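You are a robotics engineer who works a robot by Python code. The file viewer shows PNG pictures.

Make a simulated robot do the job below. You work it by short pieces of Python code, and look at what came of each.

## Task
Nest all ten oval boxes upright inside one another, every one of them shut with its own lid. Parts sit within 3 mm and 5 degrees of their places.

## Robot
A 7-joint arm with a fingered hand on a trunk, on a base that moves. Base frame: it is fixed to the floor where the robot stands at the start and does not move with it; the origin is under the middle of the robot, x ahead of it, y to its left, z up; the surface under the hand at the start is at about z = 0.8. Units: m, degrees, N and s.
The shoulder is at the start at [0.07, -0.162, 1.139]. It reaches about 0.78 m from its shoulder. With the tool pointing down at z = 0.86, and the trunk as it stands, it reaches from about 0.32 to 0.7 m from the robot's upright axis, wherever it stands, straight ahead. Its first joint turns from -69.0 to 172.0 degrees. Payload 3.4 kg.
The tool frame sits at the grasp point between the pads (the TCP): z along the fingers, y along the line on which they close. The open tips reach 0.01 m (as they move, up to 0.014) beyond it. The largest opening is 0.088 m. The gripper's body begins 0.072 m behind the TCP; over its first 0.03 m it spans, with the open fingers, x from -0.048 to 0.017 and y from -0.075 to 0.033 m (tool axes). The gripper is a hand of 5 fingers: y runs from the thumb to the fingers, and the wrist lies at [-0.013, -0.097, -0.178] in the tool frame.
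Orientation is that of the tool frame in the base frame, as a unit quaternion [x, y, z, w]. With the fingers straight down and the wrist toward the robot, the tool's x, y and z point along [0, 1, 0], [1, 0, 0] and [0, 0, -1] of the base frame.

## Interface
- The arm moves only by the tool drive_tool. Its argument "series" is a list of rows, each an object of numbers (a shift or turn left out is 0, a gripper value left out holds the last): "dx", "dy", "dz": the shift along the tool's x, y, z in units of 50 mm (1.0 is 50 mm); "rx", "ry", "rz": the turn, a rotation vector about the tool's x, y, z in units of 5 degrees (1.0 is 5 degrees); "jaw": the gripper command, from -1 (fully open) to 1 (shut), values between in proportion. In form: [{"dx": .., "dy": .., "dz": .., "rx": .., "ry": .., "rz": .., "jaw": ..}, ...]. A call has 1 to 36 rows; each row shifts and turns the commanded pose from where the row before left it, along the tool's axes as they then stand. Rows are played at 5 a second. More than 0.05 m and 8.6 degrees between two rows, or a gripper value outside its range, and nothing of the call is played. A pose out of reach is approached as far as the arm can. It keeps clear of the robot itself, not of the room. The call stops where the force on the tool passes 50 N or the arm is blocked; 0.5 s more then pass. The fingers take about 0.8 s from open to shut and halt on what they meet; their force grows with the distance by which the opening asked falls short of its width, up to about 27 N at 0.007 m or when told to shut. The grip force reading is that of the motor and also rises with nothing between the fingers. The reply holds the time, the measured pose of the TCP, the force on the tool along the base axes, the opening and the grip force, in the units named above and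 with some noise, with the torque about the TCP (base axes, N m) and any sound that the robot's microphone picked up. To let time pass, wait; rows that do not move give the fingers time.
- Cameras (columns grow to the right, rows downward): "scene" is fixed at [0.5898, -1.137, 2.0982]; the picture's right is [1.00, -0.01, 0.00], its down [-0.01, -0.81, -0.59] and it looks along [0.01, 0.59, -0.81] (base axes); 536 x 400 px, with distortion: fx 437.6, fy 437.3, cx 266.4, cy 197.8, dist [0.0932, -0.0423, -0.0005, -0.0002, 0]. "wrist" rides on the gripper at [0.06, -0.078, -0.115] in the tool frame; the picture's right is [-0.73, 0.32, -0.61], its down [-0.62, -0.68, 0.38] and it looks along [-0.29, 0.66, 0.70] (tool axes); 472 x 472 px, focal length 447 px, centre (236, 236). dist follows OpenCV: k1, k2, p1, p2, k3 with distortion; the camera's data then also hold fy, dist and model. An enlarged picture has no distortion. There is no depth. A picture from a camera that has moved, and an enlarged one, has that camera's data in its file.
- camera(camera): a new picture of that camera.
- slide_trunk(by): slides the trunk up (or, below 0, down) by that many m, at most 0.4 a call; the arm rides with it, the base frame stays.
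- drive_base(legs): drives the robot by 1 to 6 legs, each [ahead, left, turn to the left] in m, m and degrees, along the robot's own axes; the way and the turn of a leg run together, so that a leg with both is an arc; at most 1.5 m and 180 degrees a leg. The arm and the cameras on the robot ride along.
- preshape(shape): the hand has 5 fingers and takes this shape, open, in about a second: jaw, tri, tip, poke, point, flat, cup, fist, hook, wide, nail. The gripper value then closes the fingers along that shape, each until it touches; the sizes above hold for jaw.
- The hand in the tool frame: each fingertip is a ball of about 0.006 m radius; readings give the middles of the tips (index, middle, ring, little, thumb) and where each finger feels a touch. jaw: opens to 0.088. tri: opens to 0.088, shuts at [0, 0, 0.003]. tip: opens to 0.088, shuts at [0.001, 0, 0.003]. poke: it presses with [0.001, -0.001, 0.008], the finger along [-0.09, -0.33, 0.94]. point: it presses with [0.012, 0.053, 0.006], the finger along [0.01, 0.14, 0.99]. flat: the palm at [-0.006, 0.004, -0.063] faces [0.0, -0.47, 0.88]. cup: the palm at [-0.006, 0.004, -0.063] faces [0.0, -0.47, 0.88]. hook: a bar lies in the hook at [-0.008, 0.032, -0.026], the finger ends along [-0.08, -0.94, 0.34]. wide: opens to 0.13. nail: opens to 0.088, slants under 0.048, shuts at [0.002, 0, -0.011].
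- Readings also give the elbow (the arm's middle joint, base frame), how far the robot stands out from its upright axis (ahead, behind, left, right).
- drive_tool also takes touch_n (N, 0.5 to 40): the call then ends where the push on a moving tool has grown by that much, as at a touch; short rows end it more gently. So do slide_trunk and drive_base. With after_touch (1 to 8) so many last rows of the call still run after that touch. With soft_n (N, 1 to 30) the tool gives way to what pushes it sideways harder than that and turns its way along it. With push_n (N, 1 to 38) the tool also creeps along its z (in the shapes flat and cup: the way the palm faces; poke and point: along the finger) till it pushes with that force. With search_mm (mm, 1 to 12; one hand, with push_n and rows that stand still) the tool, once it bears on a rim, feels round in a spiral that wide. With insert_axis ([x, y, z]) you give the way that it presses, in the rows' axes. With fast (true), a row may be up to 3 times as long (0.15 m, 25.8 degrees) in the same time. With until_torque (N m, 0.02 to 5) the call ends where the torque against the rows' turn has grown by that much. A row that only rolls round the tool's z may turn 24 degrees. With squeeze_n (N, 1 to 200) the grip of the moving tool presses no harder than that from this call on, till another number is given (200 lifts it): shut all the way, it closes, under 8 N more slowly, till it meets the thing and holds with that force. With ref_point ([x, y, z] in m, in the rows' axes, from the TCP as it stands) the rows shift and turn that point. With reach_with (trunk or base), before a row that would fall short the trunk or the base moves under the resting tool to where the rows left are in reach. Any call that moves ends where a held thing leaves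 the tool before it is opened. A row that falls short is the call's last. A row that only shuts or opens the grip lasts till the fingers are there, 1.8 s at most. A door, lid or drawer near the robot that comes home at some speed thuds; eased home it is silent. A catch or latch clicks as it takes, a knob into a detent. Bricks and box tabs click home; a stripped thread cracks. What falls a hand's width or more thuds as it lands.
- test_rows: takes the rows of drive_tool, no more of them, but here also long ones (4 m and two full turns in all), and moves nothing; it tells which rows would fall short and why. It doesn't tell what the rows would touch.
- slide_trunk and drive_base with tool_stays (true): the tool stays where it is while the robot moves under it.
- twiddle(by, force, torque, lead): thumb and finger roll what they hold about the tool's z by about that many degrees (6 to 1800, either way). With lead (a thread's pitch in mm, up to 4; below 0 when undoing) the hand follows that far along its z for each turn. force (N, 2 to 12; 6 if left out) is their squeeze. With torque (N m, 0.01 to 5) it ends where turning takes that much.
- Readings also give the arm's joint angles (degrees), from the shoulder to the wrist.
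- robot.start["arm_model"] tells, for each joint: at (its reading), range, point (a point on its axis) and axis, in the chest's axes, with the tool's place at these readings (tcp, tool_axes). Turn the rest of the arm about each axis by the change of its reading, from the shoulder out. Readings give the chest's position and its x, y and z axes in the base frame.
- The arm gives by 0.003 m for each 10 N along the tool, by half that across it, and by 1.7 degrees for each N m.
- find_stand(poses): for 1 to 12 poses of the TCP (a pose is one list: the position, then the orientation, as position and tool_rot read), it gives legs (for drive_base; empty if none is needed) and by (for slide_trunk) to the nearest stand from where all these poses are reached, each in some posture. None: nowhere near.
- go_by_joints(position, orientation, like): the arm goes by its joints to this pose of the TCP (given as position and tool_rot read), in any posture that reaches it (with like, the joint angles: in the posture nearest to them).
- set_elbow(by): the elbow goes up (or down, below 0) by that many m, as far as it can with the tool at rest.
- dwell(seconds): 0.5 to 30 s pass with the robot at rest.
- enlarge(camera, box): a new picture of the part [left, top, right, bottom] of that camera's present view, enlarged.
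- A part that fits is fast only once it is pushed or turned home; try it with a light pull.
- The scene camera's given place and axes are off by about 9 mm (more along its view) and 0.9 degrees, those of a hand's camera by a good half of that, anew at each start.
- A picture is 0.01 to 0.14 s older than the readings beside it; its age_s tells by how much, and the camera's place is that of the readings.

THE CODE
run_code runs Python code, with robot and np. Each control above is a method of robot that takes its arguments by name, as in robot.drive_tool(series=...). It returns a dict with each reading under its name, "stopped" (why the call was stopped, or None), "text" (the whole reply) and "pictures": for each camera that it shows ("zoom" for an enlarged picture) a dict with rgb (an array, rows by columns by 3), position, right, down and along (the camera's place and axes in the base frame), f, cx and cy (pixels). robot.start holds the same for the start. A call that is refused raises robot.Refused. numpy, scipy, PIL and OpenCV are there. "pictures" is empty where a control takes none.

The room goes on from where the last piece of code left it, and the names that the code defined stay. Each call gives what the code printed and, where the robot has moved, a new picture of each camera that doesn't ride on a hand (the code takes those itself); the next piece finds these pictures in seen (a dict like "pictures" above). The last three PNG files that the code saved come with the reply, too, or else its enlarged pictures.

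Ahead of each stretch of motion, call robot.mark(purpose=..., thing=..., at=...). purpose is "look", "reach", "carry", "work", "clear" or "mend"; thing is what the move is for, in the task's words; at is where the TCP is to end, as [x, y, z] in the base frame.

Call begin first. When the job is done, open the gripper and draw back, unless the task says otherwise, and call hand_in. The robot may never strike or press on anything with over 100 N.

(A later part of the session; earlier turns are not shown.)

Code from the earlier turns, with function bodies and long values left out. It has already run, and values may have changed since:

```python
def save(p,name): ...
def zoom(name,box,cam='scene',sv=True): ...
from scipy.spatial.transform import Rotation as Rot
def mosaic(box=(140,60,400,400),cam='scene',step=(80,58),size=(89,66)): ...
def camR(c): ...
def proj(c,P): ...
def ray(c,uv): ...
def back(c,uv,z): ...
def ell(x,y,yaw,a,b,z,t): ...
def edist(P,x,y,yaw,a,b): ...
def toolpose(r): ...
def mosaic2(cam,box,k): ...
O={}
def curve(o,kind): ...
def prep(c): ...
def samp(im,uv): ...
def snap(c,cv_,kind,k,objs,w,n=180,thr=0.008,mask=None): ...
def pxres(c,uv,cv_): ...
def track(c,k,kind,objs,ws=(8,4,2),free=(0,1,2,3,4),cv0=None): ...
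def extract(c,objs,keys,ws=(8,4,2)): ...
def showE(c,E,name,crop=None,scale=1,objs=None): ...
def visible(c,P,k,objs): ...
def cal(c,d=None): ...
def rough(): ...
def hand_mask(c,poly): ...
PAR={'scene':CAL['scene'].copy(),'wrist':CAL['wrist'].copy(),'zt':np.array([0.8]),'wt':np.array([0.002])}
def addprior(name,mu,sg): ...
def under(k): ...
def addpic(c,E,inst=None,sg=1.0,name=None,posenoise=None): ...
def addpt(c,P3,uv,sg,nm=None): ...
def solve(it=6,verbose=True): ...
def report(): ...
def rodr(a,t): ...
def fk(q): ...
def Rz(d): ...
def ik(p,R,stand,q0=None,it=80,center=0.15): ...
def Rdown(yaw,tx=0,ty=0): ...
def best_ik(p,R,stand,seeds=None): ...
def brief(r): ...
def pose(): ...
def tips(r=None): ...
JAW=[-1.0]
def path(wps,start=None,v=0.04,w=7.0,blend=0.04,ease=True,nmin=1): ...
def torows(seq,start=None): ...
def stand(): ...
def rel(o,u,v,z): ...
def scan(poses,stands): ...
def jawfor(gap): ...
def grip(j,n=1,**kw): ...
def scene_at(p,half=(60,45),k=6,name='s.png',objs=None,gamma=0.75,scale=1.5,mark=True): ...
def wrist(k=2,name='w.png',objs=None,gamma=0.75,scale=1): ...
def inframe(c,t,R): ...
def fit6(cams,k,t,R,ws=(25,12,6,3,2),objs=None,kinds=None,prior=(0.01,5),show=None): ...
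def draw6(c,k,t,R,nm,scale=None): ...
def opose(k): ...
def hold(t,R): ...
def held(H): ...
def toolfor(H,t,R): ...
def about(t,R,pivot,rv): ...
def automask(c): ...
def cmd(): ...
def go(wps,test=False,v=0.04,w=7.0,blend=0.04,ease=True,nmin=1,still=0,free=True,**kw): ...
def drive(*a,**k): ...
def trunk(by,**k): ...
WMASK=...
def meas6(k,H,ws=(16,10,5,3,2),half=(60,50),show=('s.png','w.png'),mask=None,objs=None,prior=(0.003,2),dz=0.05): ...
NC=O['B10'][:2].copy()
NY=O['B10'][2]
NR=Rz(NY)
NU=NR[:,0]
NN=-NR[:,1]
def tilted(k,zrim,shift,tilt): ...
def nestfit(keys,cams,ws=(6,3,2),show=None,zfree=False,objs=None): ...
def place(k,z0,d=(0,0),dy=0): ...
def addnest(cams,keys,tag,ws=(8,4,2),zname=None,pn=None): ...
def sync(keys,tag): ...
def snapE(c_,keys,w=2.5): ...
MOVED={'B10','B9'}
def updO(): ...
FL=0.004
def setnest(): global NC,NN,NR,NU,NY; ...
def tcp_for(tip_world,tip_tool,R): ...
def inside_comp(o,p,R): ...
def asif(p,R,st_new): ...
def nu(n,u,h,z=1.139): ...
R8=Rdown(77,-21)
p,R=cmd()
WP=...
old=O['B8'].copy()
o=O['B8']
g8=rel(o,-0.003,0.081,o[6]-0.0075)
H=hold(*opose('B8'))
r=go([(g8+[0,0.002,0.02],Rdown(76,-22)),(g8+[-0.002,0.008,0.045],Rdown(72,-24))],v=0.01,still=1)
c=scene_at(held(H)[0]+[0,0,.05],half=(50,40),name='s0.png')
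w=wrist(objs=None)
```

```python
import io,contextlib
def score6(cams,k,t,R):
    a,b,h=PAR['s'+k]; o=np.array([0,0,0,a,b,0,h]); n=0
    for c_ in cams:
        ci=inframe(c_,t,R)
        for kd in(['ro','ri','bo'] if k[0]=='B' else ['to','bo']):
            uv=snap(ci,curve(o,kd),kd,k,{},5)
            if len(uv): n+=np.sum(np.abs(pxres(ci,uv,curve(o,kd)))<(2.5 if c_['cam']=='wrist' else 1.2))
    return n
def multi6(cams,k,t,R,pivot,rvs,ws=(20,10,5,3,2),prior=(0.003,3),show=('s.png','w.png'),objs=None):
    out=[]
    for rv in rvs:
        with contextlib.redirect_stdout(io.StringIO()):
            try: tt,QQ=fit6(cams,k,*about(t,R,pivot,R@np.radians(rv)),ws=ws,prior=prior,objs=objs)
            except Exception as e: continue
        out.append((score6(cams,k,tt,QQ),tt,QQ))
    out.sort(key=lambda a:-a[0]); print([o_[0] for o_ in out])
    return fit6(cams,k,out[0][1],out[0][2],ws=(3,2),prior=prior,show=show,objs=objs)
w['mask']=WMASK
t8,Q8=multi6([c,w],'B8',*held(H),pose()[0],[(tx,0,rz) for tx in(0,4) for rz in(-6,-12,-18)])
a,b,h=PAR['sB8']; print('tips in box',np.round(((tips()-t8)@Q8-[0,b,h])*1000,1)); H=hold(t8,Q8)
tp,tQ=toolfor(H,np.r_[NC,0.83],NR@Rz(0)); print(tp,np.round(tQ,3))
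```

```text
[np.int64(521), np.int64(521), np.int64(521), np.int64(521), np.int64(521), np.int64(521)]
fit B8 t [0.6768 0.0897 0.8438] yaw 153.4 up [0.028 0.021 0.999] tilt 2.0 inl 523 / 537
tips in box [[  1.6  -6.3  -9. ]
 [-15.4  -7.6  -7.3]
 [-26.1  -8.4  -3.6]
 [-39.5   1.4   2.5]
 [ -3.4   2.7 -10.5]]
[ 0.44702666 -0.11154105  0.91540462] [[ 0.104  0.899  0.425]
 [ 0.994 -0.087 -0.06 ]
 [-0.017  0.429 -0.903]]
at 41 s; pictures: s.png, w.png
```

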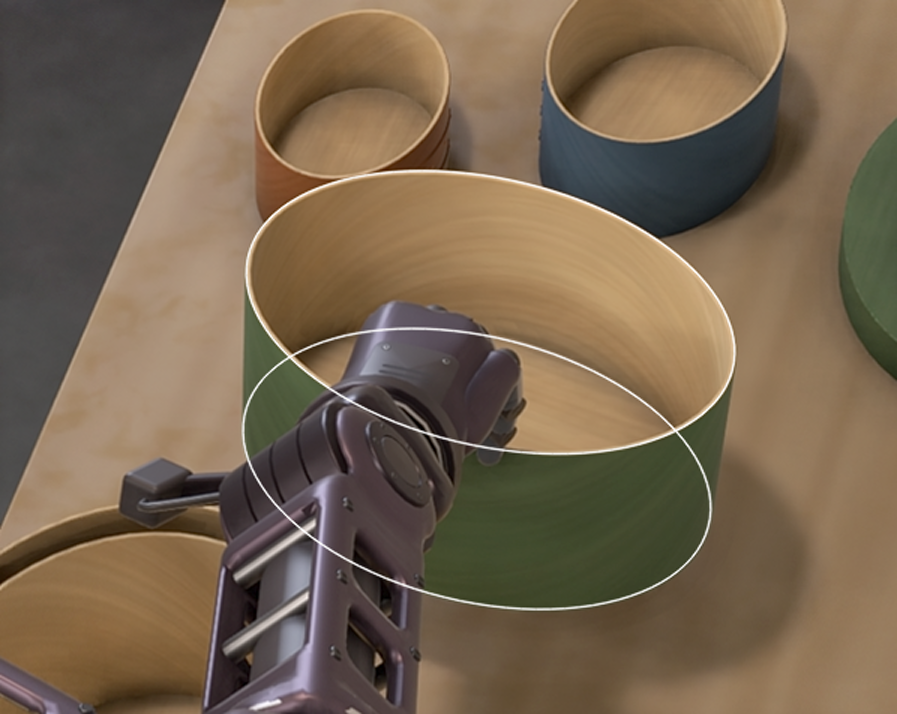

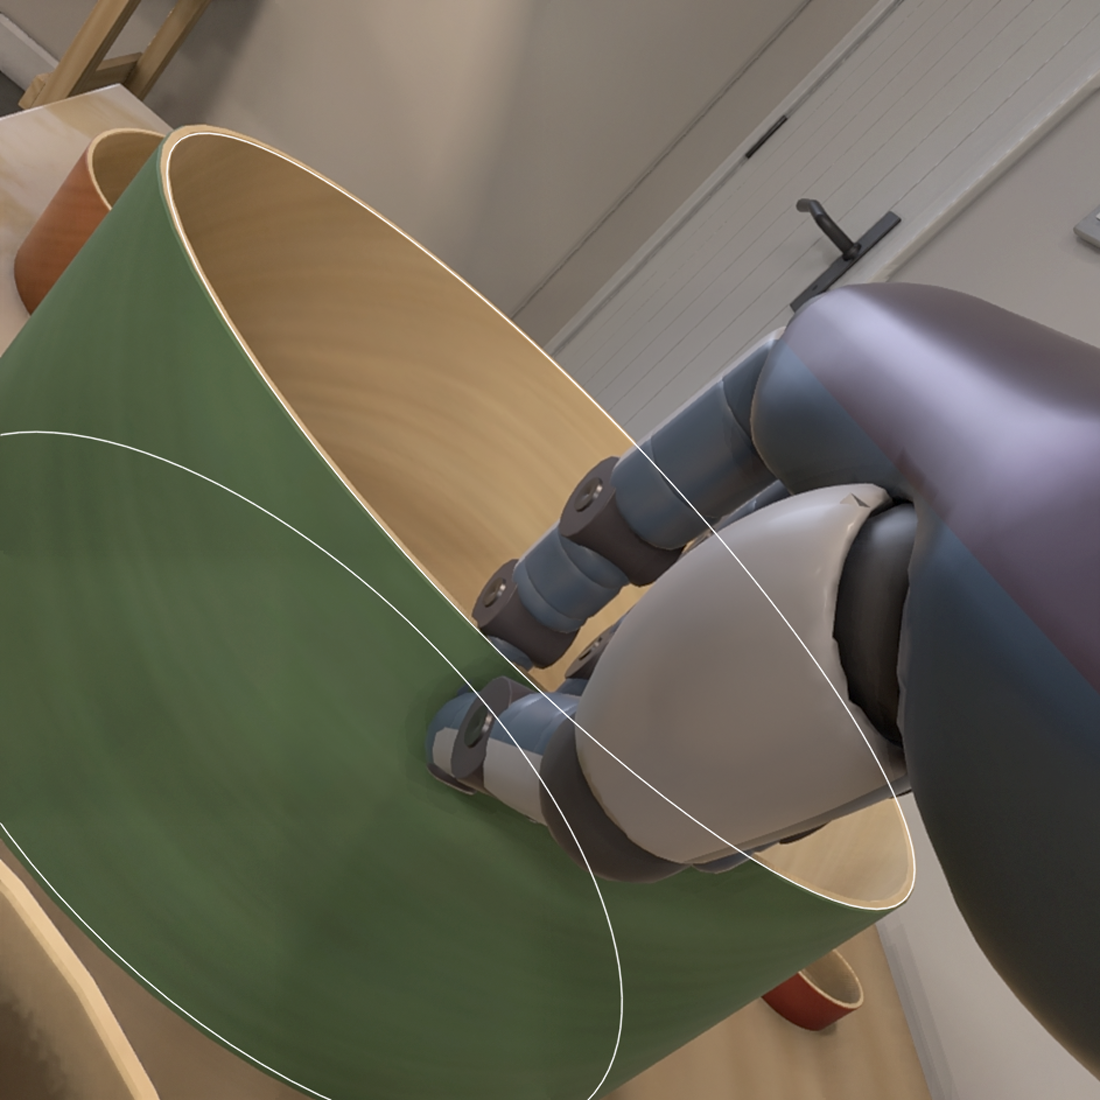

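```python
Sx=cal(mosaic2('scene',[0,0,268,200],2)); save(Sx,'s.png'); print(Sx['rgb'].shape)
```

```text
(392, 526, 3)
at 41 s; pictures: s.png
```

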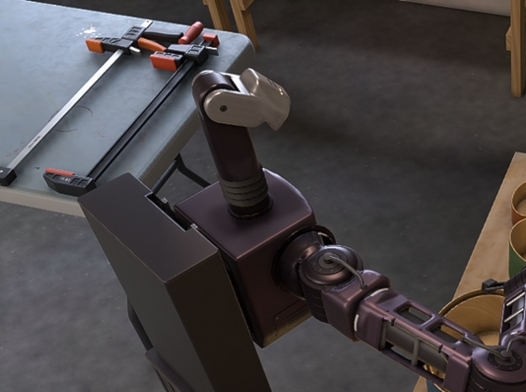

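```python
for z in(0.72,0.78): print(np.round(back(Sx,[(250,38),(95,208),(0,190)],z),2))
sc=cal(dict(robot.start['pictures']['scene'],cam='scene')); print(np.round(back(sc,[(80,182),(120,120)],0),2))
Q8n=Rz(O['B9'][2]); over=toolfor(H,np.r_[NC,0.937],Q8n); low=toolfor(H,np.r_[NC,0.83],Q8n)
scan([over,low],[(x,y,h,1.139) for x in(-0.16,-0.2,-0.24) for y in(0,0.06,.12) for h in(0,-10)])
```

```text
[[-0.16  1.16  0.72]
 [-0.4   0.45  0.72]
 [-0.64  0.51  0.72]]
[[-0.13  1.06  0.78]
 [-0.36  0.38  0.78]
 [-0.59  0.44  0.78]]
[[-0.55  0.58  0.  ]
 [-0.41  1.14  0.  ]]
[ -0.24    0.    -10.      1.139] [25. 10.] n=-0.231
[ -0.24    0.12  -10.      1.139] [25.  8.] n=-0.263
[ -0.24    0.06  -10.      1.139] [24.  8.] n=-0.247
[ -0.2     0.    -10.      1.139] [22.  7.] n=-0.193
[-0.24   0.     0.     1.139] [21.  7.] n=-0.231
[-0.24   0.12   0.     1.139] [22.  5.] n=-0.263
at 41 s; pictures: none, as the robot has not moved
```

```python
stN=(-0.22,0.02,-3,1.139)
mid=toolfor(H,np.r_[NC+[-0.05,-0.085],0.94],Rz(O['B9'][2]+8)); pa,Ra=asif(*mid,stN); p,R=cmd(); print(pa)
WP=[(p+[0.005,0.01,0.06],R),(pa,Ra)]
go(WP,test=True,v=0.03,w=5); r=go(WP,v=0.03,w=5); r=drive(*stN[:3])
over=toolfor(H,np.r_[NC,0.928],Q8n); r=go([over],v=0.025,w=4,still=1)
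t8,Q8,c,w=meas6('B8',H,mask=WMASK)
```

```text
[0.73097202 0.167425   1.02540462]
10 every row is in reach
t 44.0 stop None p [0.7306, 0.1685, 1.0262] yaw 49.6 zaxis [ 0.287  0.316 -0.904] F [-0.2, 0.5, -1.0] T [-0.09, 0.08, 0.0] gap 0.0002 ff 27.0
   q [98.0, 54.0, -99.3, 104.3, -142.8, 50.1, -110.8] base [0.1524, -0.1398, 45.3] chest [0.1524, -0.1386, 1.1387] {'touch': [[0.006, 0.0041, 0.0012], [-0.0093, 0.0012, 0.0018], [-0.023, 0.003, -0.0019], [-0.0345, 0.0022, -0.0058], [0.0009, -0.0025, 0.0031]], "joints allow a turn about the tool's z of": [120.0, -30.0]}
   rows 10 err mm [-0.4  1.1  0.8] deg [0.06 0.28 0.41]
t 46.9 stop None p [0.3928, -0.203, 1.0259] yaw 1.7 zaxis [ 0.428 -0.005 -0.904] F [-0.6, -0.1, -1.7] T [0.01, 0.1, 0.01] gap 0.0002 ff 27.0
   q [97.9, 53.9, -99.3, 104.3, -142.9, 50.0, -110.8] base [-0.2249, 0.0212, -2.6] chest [-0.2237, 0.0169, 1.1381] {'touch': [[0.0058, 0.0041, 0.0012], [-0.0099, 0.002, 0.0016], [-0.0232, 0.0031, -0.0027], [-0.0352, 0.0037, -0.005], [-0.0002, -0.0024, 0.003]]}
t 49.6 stop None p [0.4457, -0.1097, 1.0125] yaw -6.9 zaxis [ 0.423 -0.066 -0.904] F [-0.1, -0.4, -0.7] T [0.02, 0.15, -0.01] gap 0.0002 ff 26.7
   q [94.0, 31.6, -97.1, 89.7, -148.2, 63.7, -99.5] base [-0.2249, 0.0213, -2.6] chest [-0.2236, 0.0178, 1.1378] {'touch': [[0.0061, 0.0028, 0.0012], [-0.0092, 0.0018, 0.0014], [-0.0231, 0.0026, -0.001], [-0.0348, 0.003, -0.0047], [0.0004, -0.0021, 0.0034]], "joints allow a turn about the tool's z of": [90.0, -40.0]}
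   rows 8 err mm [-1.7  0.1 -0.9] deg [ 0.21  0.06 -0.02]
fit B8 t [ 0.5258 -0.1266  0.9274] yaw 76.6 up [-0.009 -0.003  1.   ] tilt 0.5 inl 601 / 602
at 50 s; pictures: scene, s.png, w.png
```

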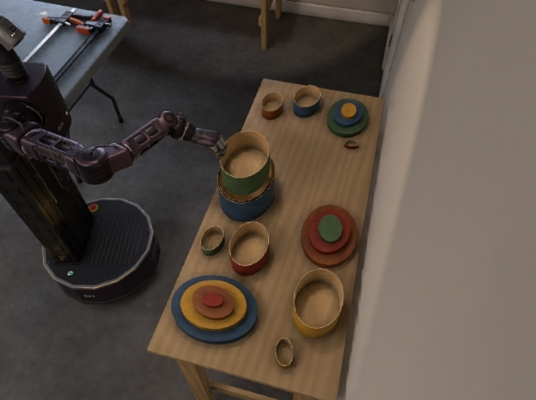

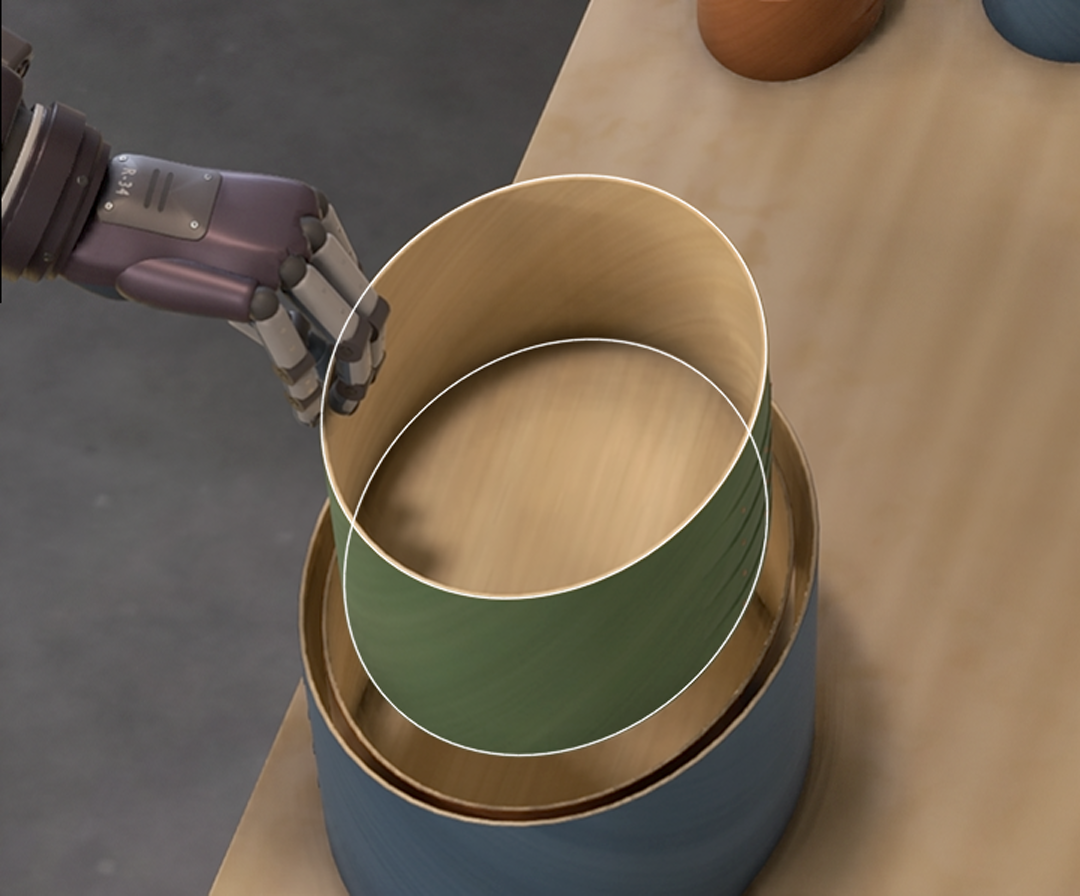

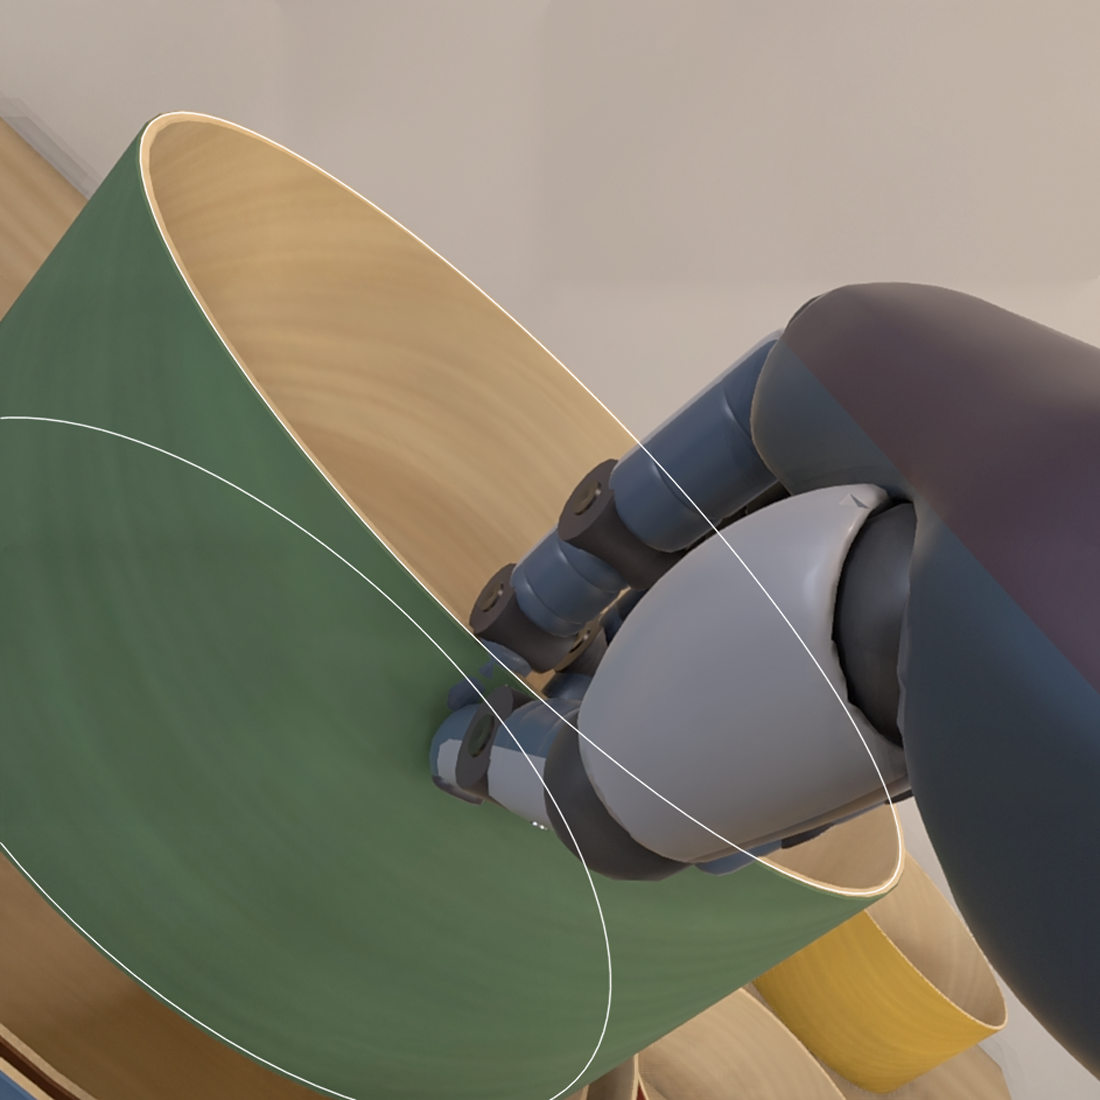

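```python
H=hold(t8,Q8)
def tilted(k,zrim,tilt,d=(0,0),yaw=None):
    a,b,h=PAR['s'+k]; R=Rz(NY if yaw is None else yaw); t=np.r_[NC,0]+NU*d[0]+NN*d[1]; R=Rot.from_rotvec(np.radians(tilt)*NU).as_matrix()@R
    t[2]=zrim-(R@[0,b,h])[2]; return t,R
w1=toolfor(H,np.r_[NC,0.90],Rz(74.7)); w2=toolfor(H,*tilted('B8',0.9285,3,(0,0.0005),74.7))
go([w1,w2],v=0.015,test=True); r=go([w1,w2],v=0.015,w=3,still=2)
t8,Q8,c,w=meas6('B8',H,mask=WMASK,objs={k:O[k] for k in('B10','B9')},ws=(8,5,3,2)); print(tips()[4],(t8[:2]-NC)@NU[:2],(t8[:2]-NC)@NN[:2],r.get('touch'))
```

```text
9 every row is in reach
t 51.9 stop None p [0.4532, -0.11, 0.9207] yaw -8.6 zaxis [ 0.368 -0.067 -0.927] F [-0.8, 0.6, -1.4] T [0.04, 0.09, -0.02] gap 0.0002 ff 27.4
   q [85.0, 28.0, -99.5, 82.0, -154.0, 59.2, -94.6] base [-0.2249, 0.0213, -2.6] chest [-0.2235, 0.0179, 1.1378] {'mean force': [-0.29, 0.05, -1.31], 'touch': [[0.0058, 0.0028, 0.0006], [-0.01, 0.0021, 0.0011], [-0.0223, 0.0033, -0.0011], [-0.0362, 0.003, -0.0053], [-0.0004, -0.0029, 0.0036]], "joints allow a turn about the tool's z of": [80.0, -40.0]}
   rows 11 err mm [ 0.3 -0.9 -0.9] deg [ 0.11 -0.12  0.2 ]
fit B8 t [ 0.5282 -0.1292  0.8324] yaw 74.7 up [ 0.037 -0.006  0.999] tilt 2.2 inl 502 / 524
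[ 0.44964891 -0.1089787   0.9169521 ] -0.0011687873928866892 0.0018342538206206976 [[0.0058, 0.0028, 0.0006], [-0.01, 0.0021, 0.0011], [-0.0223, 0.0033, -0.0011], [-0.0362, 0.003, -0.0053], [-0.0004, -0.0029, 0.0036]]
at 52 s; pictures: scene, s.png, w.png
```

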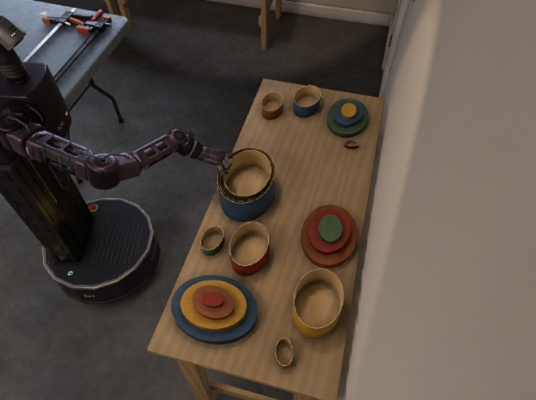

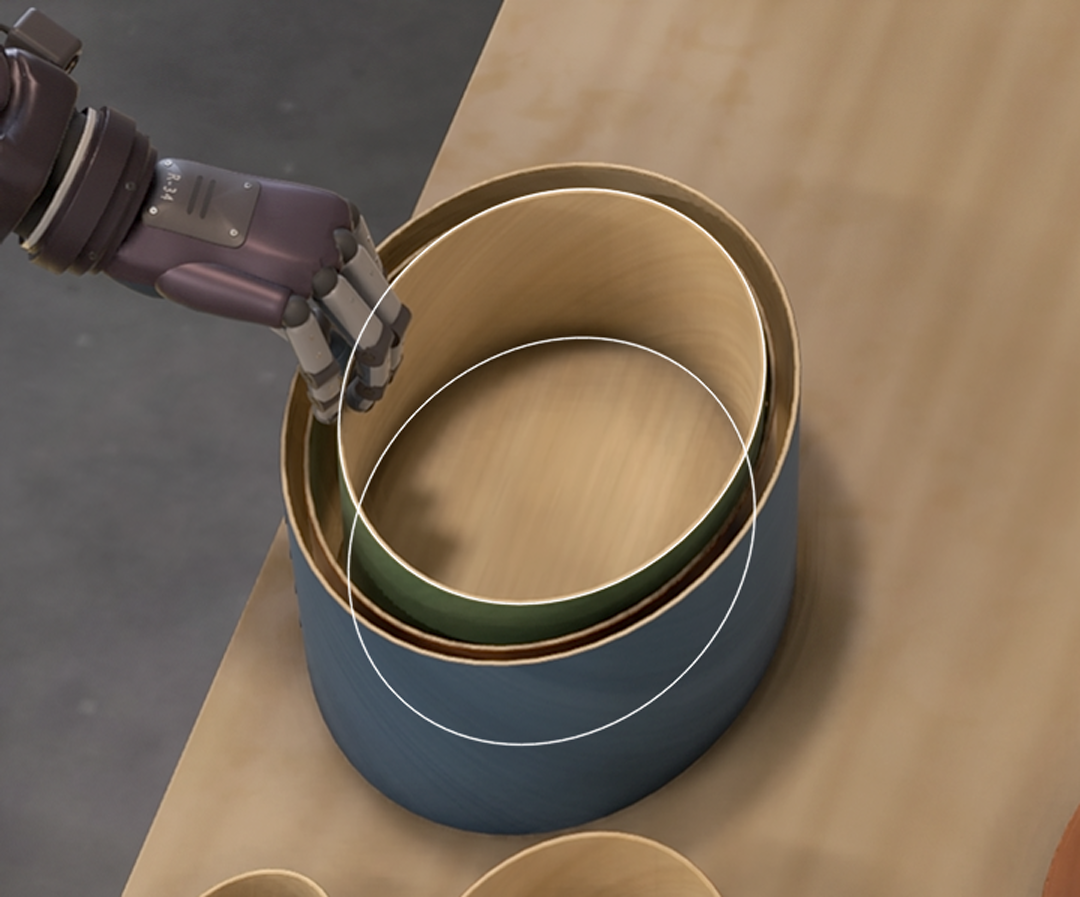

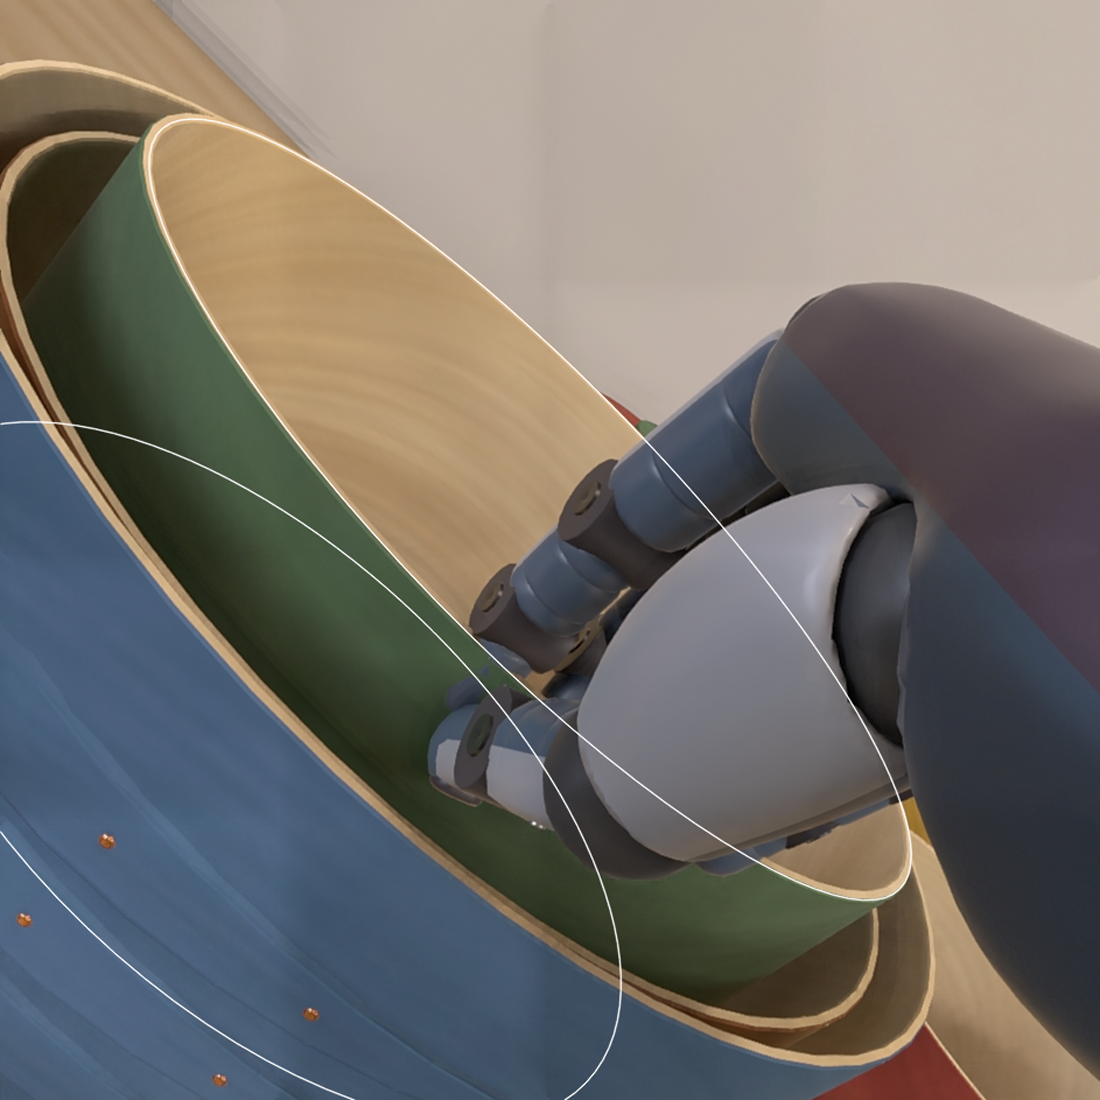

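```python
p,R=cmd(); r=go([(p+NU*0.001-NN*0.0015,R)],v=0.003,still=1)
robot.mark(purpose='clear',thing='green box 8',at=p.tolist())
r=grip(jawfor(0.008),n=2)
place('B8',O['B9'][5]+FL)
c=scene_at(np.r_[NC,0.89],half=(40,40),name=None)
nestfit(['B10','B9'],[c],ws=(3,2),objs=['B10','B9','B8']); nestfit(['B8'],[c],ws=(7,4,2),objs=['B10','B9','B8']); nestfit(['B10','B9','B8'],[c],ws=(2,),show=['s.png'])
```

```text
t 52.4 stop None p [0.4529, -0.1076, 0.9212] yaw -8.6 zaxis [ 0.371 -0.067 -0.926] F [0.3, 0.3, -0.8] T [0.05, 0.09, 0.0] gap 0.0002 ff 27.3
   q [84.9, 28.0, -99.5, 82.3, -154.2, 59.6, -94.4] base [-0.225, 0.0213, -2.6] chest [-0.2235, 0.0179, 1.1378] {'touch': [[0.006, 0.0028, 0.001], [-0.0103, 0.0027, 0.0011], [-0.023, 0.0036, -0.0004], [-0.0358, 0.0031, -0.0052], [-0.0003, -0.0019, 0.0027]], "joints allow a turn about the tool's z of": [80.0, -40.0]}
   rows 2 err mm [1.  0.6 0.1] deg [ 0.04 -0.22  0.1 ]
t 53.7 stop None p [0.4527, -0.1091, 0.9227] yaw -8.8 zaxis [ 0.369 -0.069 -0.927] F [0.3, -0.1, -1.1] T [-0.02, -0.03, -0.01] gap 0.0094 ff 0.1
   q [84.9, 28.0, -99.5, 82.4, -154.4, 59.6, -94.2] base [-0.225, 0.0213, -2.6] chest [-0.2238, 0.018, 1.1378] {'mean force': [0.37, -0.01, -0.45], "joints allow a turn about the tool's z of": [80.0, -40.0]}
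   tips [[0.0051, 0.01, 0.0028], [-0.0102, 0.0098, 0.0033], [-0.023, 0.0112, 0.0008], [-0.0364, 0.0118, -0.0107], [-0.0005, -0.0094, 0.0021]]
B10 along -0.0 far -0.0 mm yaw 0.0 ztop 0.9144 inl 334 / 335
B9 along -0.4 far -3.1 mm yaw -1.2 ztop 0.9080 inl 336 / 337
B8 along 0.3 far -2.2 mm yaw -3.8 ztop 0.9017 inl 324 / 333
B10 along -0.0 far -0.0 mm yaw 0.0 ztop 0.9144 inl 334 / 335
B9 along -0.4 far -3.1 mm yaw -1.2 ztop 0.9080 inl 335 / 337
B8 along 0.3 far -2.2 mm yaw -3.8 ztop 0.9017 inl 325 / 333
at 54 s; pictures: scene, s.png
```

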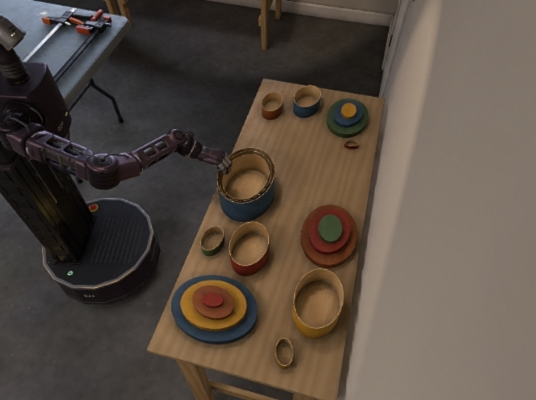

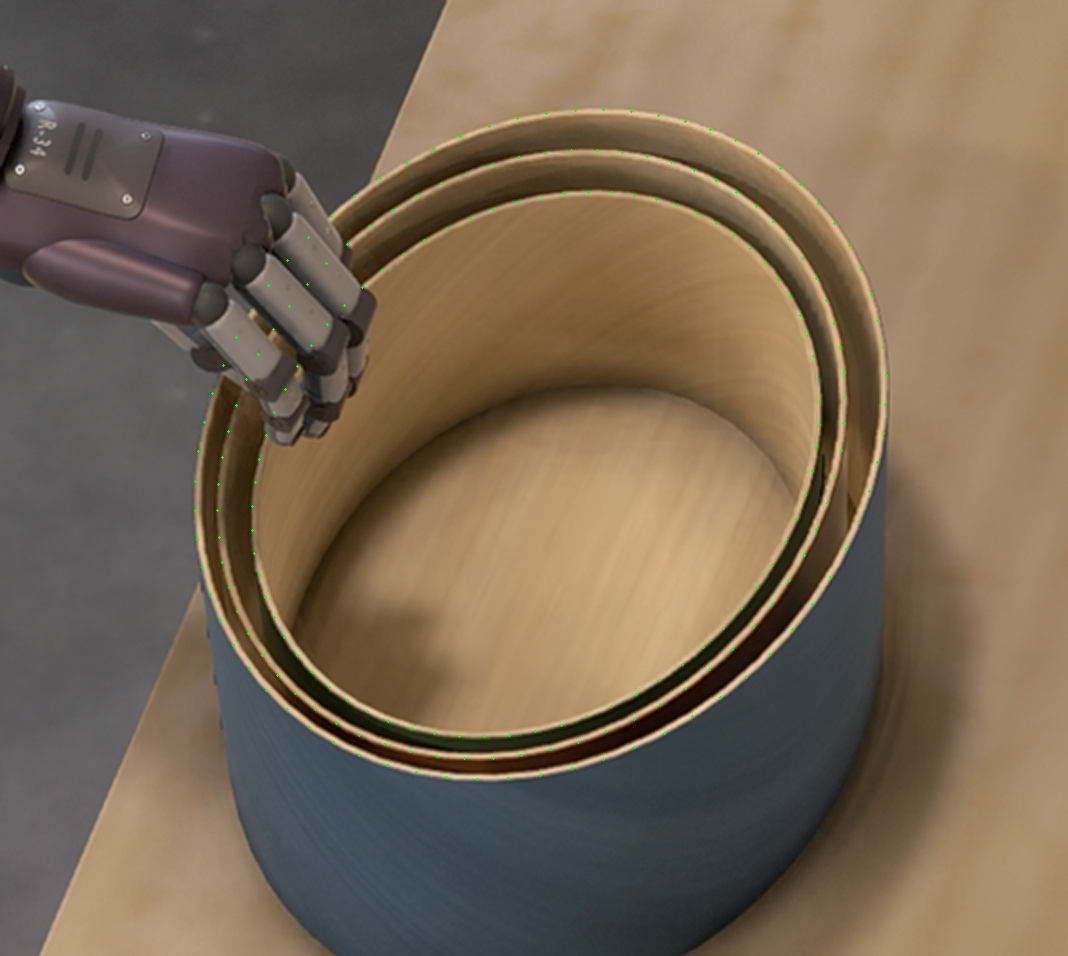

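```python
o=O['B7']; g7=rel(o,0.007,0.0015,o[6]-0.036); R7=Rdown(o[2]-90)
scan([(g7,R7),(g7+[0,0,.14],R7)],[nu(n,u,h) for n in(0.17,0.2) for u in(-0.36,-0.28,-0.2) for h in(-15,0,15)])
gN=np.r_[NC,0.86]+NU*0.007; RN=Rdown(NY-90)
scan([(gN,RN),(gN+[0,0,.12],RN),(np.r_[0.62,-0.21,0.912],RN)],[nu(n,u,h) for n in(-0.08,-0.04,0.0) for u in(0,0.08,0.16) for h in(-15,0)])
```

```text
[  0.111  -0.238 -15.      1.139] [33. 25.] n=0.170
[  0.14   -0.246 -15.      1.139] [36. 24.] n=0.200
[  0.09   -0.315 -15.      1.139] [32. 23.] n=0.170
[ 0.111 -0.238  0.     1.139] [36. 22.] n=0.170
[  0.118  -0.323 -15.      1.139] [32. 22.] n=0.200
[ 0.09  -0.315  0.     1.139] [32. 20.] n=0.170
[ 4.000e-03  1.650e-01 -1.500e+01  1.139e+00] [26. 20. 25.] n=-0.040
[ -0.017   0.088 -15.      1.139] [22. 19. 32.] n=-0.040
[-3.900e-02  1.100e-02 -1.500e+01  1.139e+00] [21. 18. 29.] n=-0.040
[  0.      0.    -15.      1.139] [18. 17. 26.] n=0.000
[  0.042   0.154 -15.      1.139] [21. 17. 32.] n=0.000
[-0.035  0.175  0.     1.139] [27. 17. 20.] n=-0.080
at 54 s; pictures: none, as the robot has not moved
```

```python
st7=nu(0.17,-0.2,-15); pa,Ra=asif(g7+[0,0,0.11],R7,st7); p,R=cmd()
robot.mark(purpose='reach',thing='yellow box 7',at=g7.tolist())
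WP=[(p+[0.004,0,0.025],R,JAW[0]),(pa,Ra,jawfor(0.095))]
r=go(WP,blend=0.02,v=0.03); r=drive(*st7[:3])
w=wrist(k=3,objs={k:O[k] for k in O if k not in MOVED},scale=0.7,gamma=0.8); print(r['fingertips'])
```

```text
t 55.5 stop None p [0.4754, -0.1726, 0.9575] yaw -6.5 zaxis [ 0.  0. -1.] F [-0.4, 0.7, 0.3] T [-0.01, 0.01, 0.01] gap 0.0967 ff 0.0
   q [91.7, 24.0, -94.6, 51.9, -108.5, 57.3, -141.4] base [-0.225, 0.0213, -2.6] chest [-0.2235, 0.0179, 1.1378] {"joints allow a turn about the tool's z of": [50.0, -20.0]}
   rows 7 err mm [1.1 0.2 0.4] deg [-0.   -0.    0.32]
t 58.5 stop None p [0.749, -0.5766, 0.9577] yaw -19.2 zaxis [-0.001  0.002 -1.   ] F [0.4, -0.8, 0.1] T [0.0, -0.03, 0.0] gap 0.0967 ff 0.0
   q [91.7, 24.0, -94.6, 52.0, -108.6, 57.3, -141.1] base [0.1031, -0.2385, -15.2] chest [0.1097, -0.2393, 1.1391] 
[[0.0056, 0.053, 0.0002], [-0.0088, 0.0535, 0.0022], [-0.0232, 0.054, -0.0006], [-0.0362, 0.0515, -0.0182], [-0.0005, -0.0542, -0.0015]]
at 58 s; pictures: scene, w.png
```

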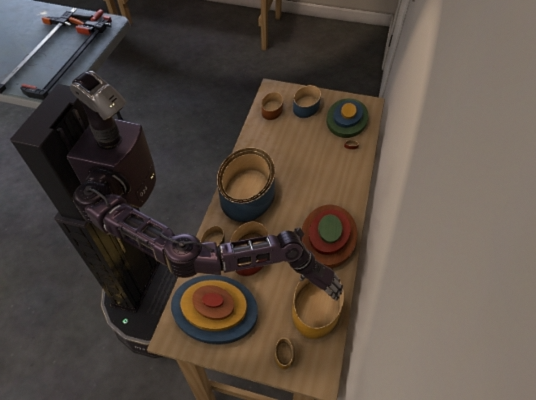

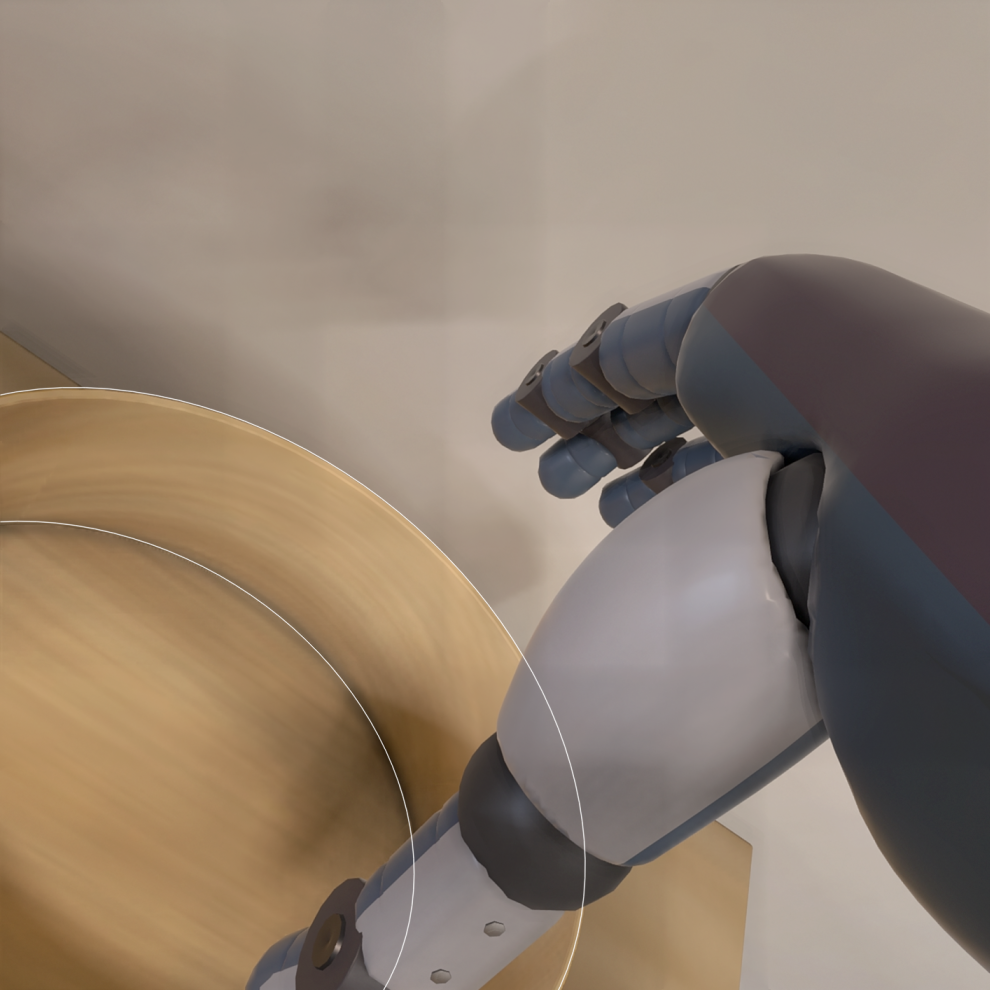

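```python
r=go([(g7+[0,0,0.05],R7),(g7,R7)],v=0.03,still=1)
r=grip(jawfor(0.124),n=3)
w=wrist(objs={'B7':O['B7']})
```

```text
t 60.4 stop None p [0.7517, -0.5753, 0.8482] yaw -19.2 zaxis [-0.001  0.002 -1.   ] F [-0.7, -0.8, 0.2] T [0.02, 0.0, 0.04] gap 0.0968 ff 0.1
   q [80.6, 19.7, -96.7, 43.3, -112.4, 45.6, -140.1] base [0.1031, -0.2385, -15.2] chest [0.1096, -0.2389, 1.1391] {"joints allow a turn about the tool's z of": [40.0, -10.0]}
   rows 7 err mm [ 0.1 -1.1  1.1] deg [ 0.09  0.07 -0.01]
t 61.9 stop None p [0.7518, -0.5753, 0.848] yaw -19.2 zaxis [-0.001  0.002 -1.   ] F [0.0, 0.0, -1.1] T [-0.01, -0.01, 0.01] gap 0.1251 ff 0.0
   q [80.5, 19.7, -96.7, 43.3, -112.4, 45.6, -140.1] base [0.1031, -0.2385, -15.2] chest [0.1097, -0.2391, 1.1391] {'mean force': [0.07, 0.04, -0.55], 'touch': [[0.0075, 0.0709, -0.0066], [-0.0094, 0.0737, -0.0197], [-0.026, 0.0715, -0.0133], [-0.0415, 0.0682, -0.0292], [0.0011, -0.0654, -0.0029]], "joints allow a turn about the tool's z of": [40.0, -10.0]}
   tips [[0.0042, 0.0659, -0.009], [-0.0092, 0.0628, -0.0063], [-0.0224, 0.0659, -0.0102], [-0.0386, 0.0628, -0.0288], [-0.002, -0.0578, -0.0035]]
at 62 s; pictures: scene, w.png
```

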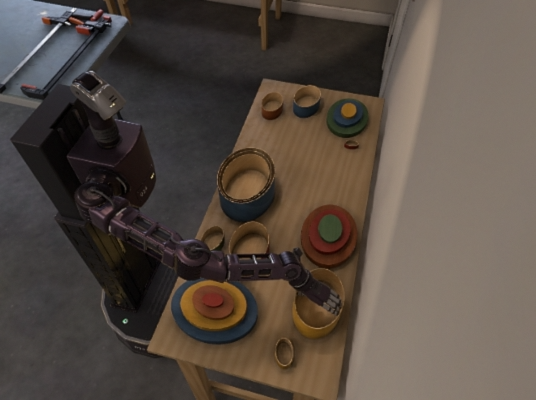

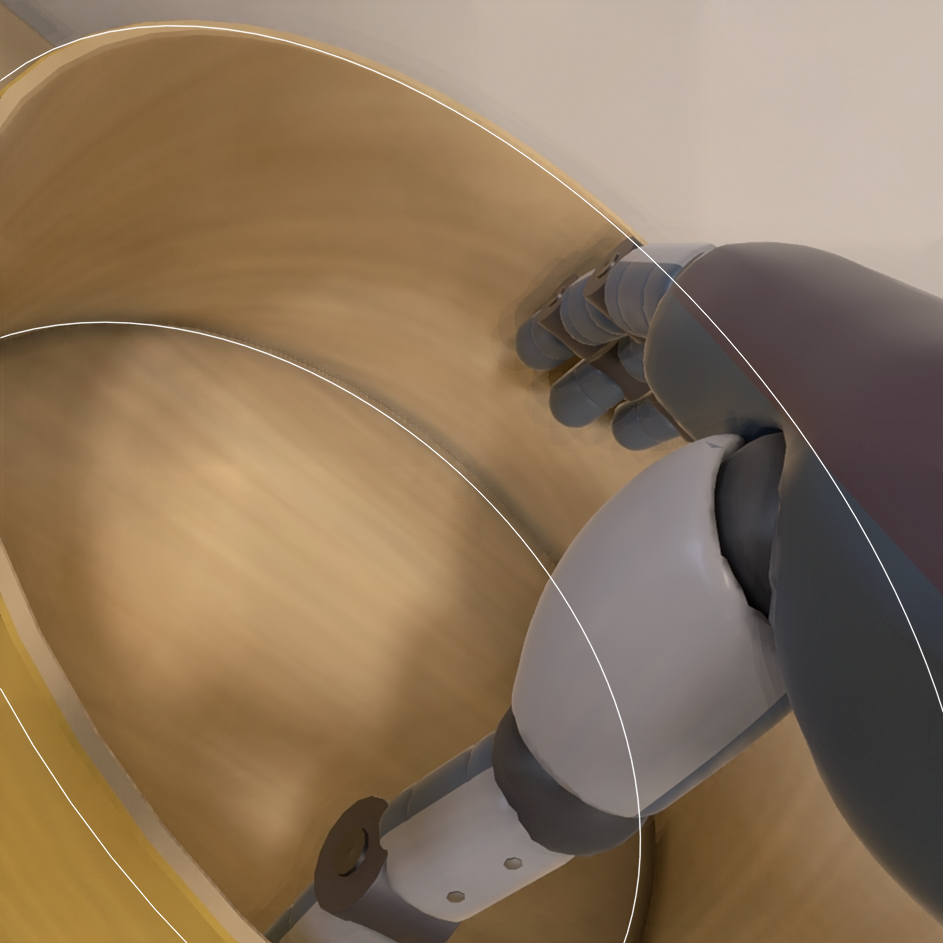

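```python
MOVED.add('B7'); H=hold(opose('B7')[0]+Rz(O['B7'][2])@[0,-0.003,0],opose('B7')[1])
robot.mark(purpose='carry',thing='yellow box 7',at=np.r_[NC,0.86].tolist())
p,R=cmd(); r=go([(p+[0,0,0.025],R)],v=0.01,still=2); print(r['fingertips'])
IMASK=hand_mask(w,[(505,320),(620,225),(750,230),(943,280),(943,943),(790,720),(640,830),(560,870),(450,943),(255,943),(310,860),(330,790),(490,720),(560,520),(600,460),(540,420)])
t7,Q7,c,w=meas6('B7',H,mask=IMASK,ws=(12,8,5,3,2),half=(45,42)); print(held(H)[0])
```

```text
t 63.9 stop None p [0.7527, -0.5755, 0.8724] yaw -19.2 zaxis [-0.001  0.002 -1.   ] F [0.4, 0.0, 0.5] T [0.01, 0.02, 0.0] gap 0.1255 ff 4.8
   q [83.1, 21.0, -96.4, 46.1, -111.9, 48.3, -139.9] base [0.1031, -0.2385, -15.2] chest [0.1097, -0.2391, 1.1391] {'mean force': [-0.17, 0.29, -0.73], 'touch': [[0.0077, 0.0751, -0.0082], [-0.01, 0.0755, -0.0233], [-0.0259, 0.0748, -0.0144], [-0.0424, 0.07, -0.031], [0.0061, -0.0621, -0.0019]], "joints allow a turn about the tool's z of": [40.0, -10.0]}
   rows 7 err mm [ 1.  -0.7 -0.3] deg [ 0.05  0.03 -0.01]
[[0.0051, 0.0685, -0.0108], [-0.0096, 0.0681, -0.0078], [-0.0227, 0.0693, -0.0113], [-0.0382, 0.0643, -0.0305], [0.0031, -0.0542, -0.0024]]
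fit B7 t [ 0.7572 -0.5828  0.8317] yaw 70.3 up [-0.03  -0.02   0.999] tilt 2.1 inl 365 / 373
[ 0.75446728 -0.58250772  0.82490732]
at 64 s; pictures: scene, s.png, w.png
```

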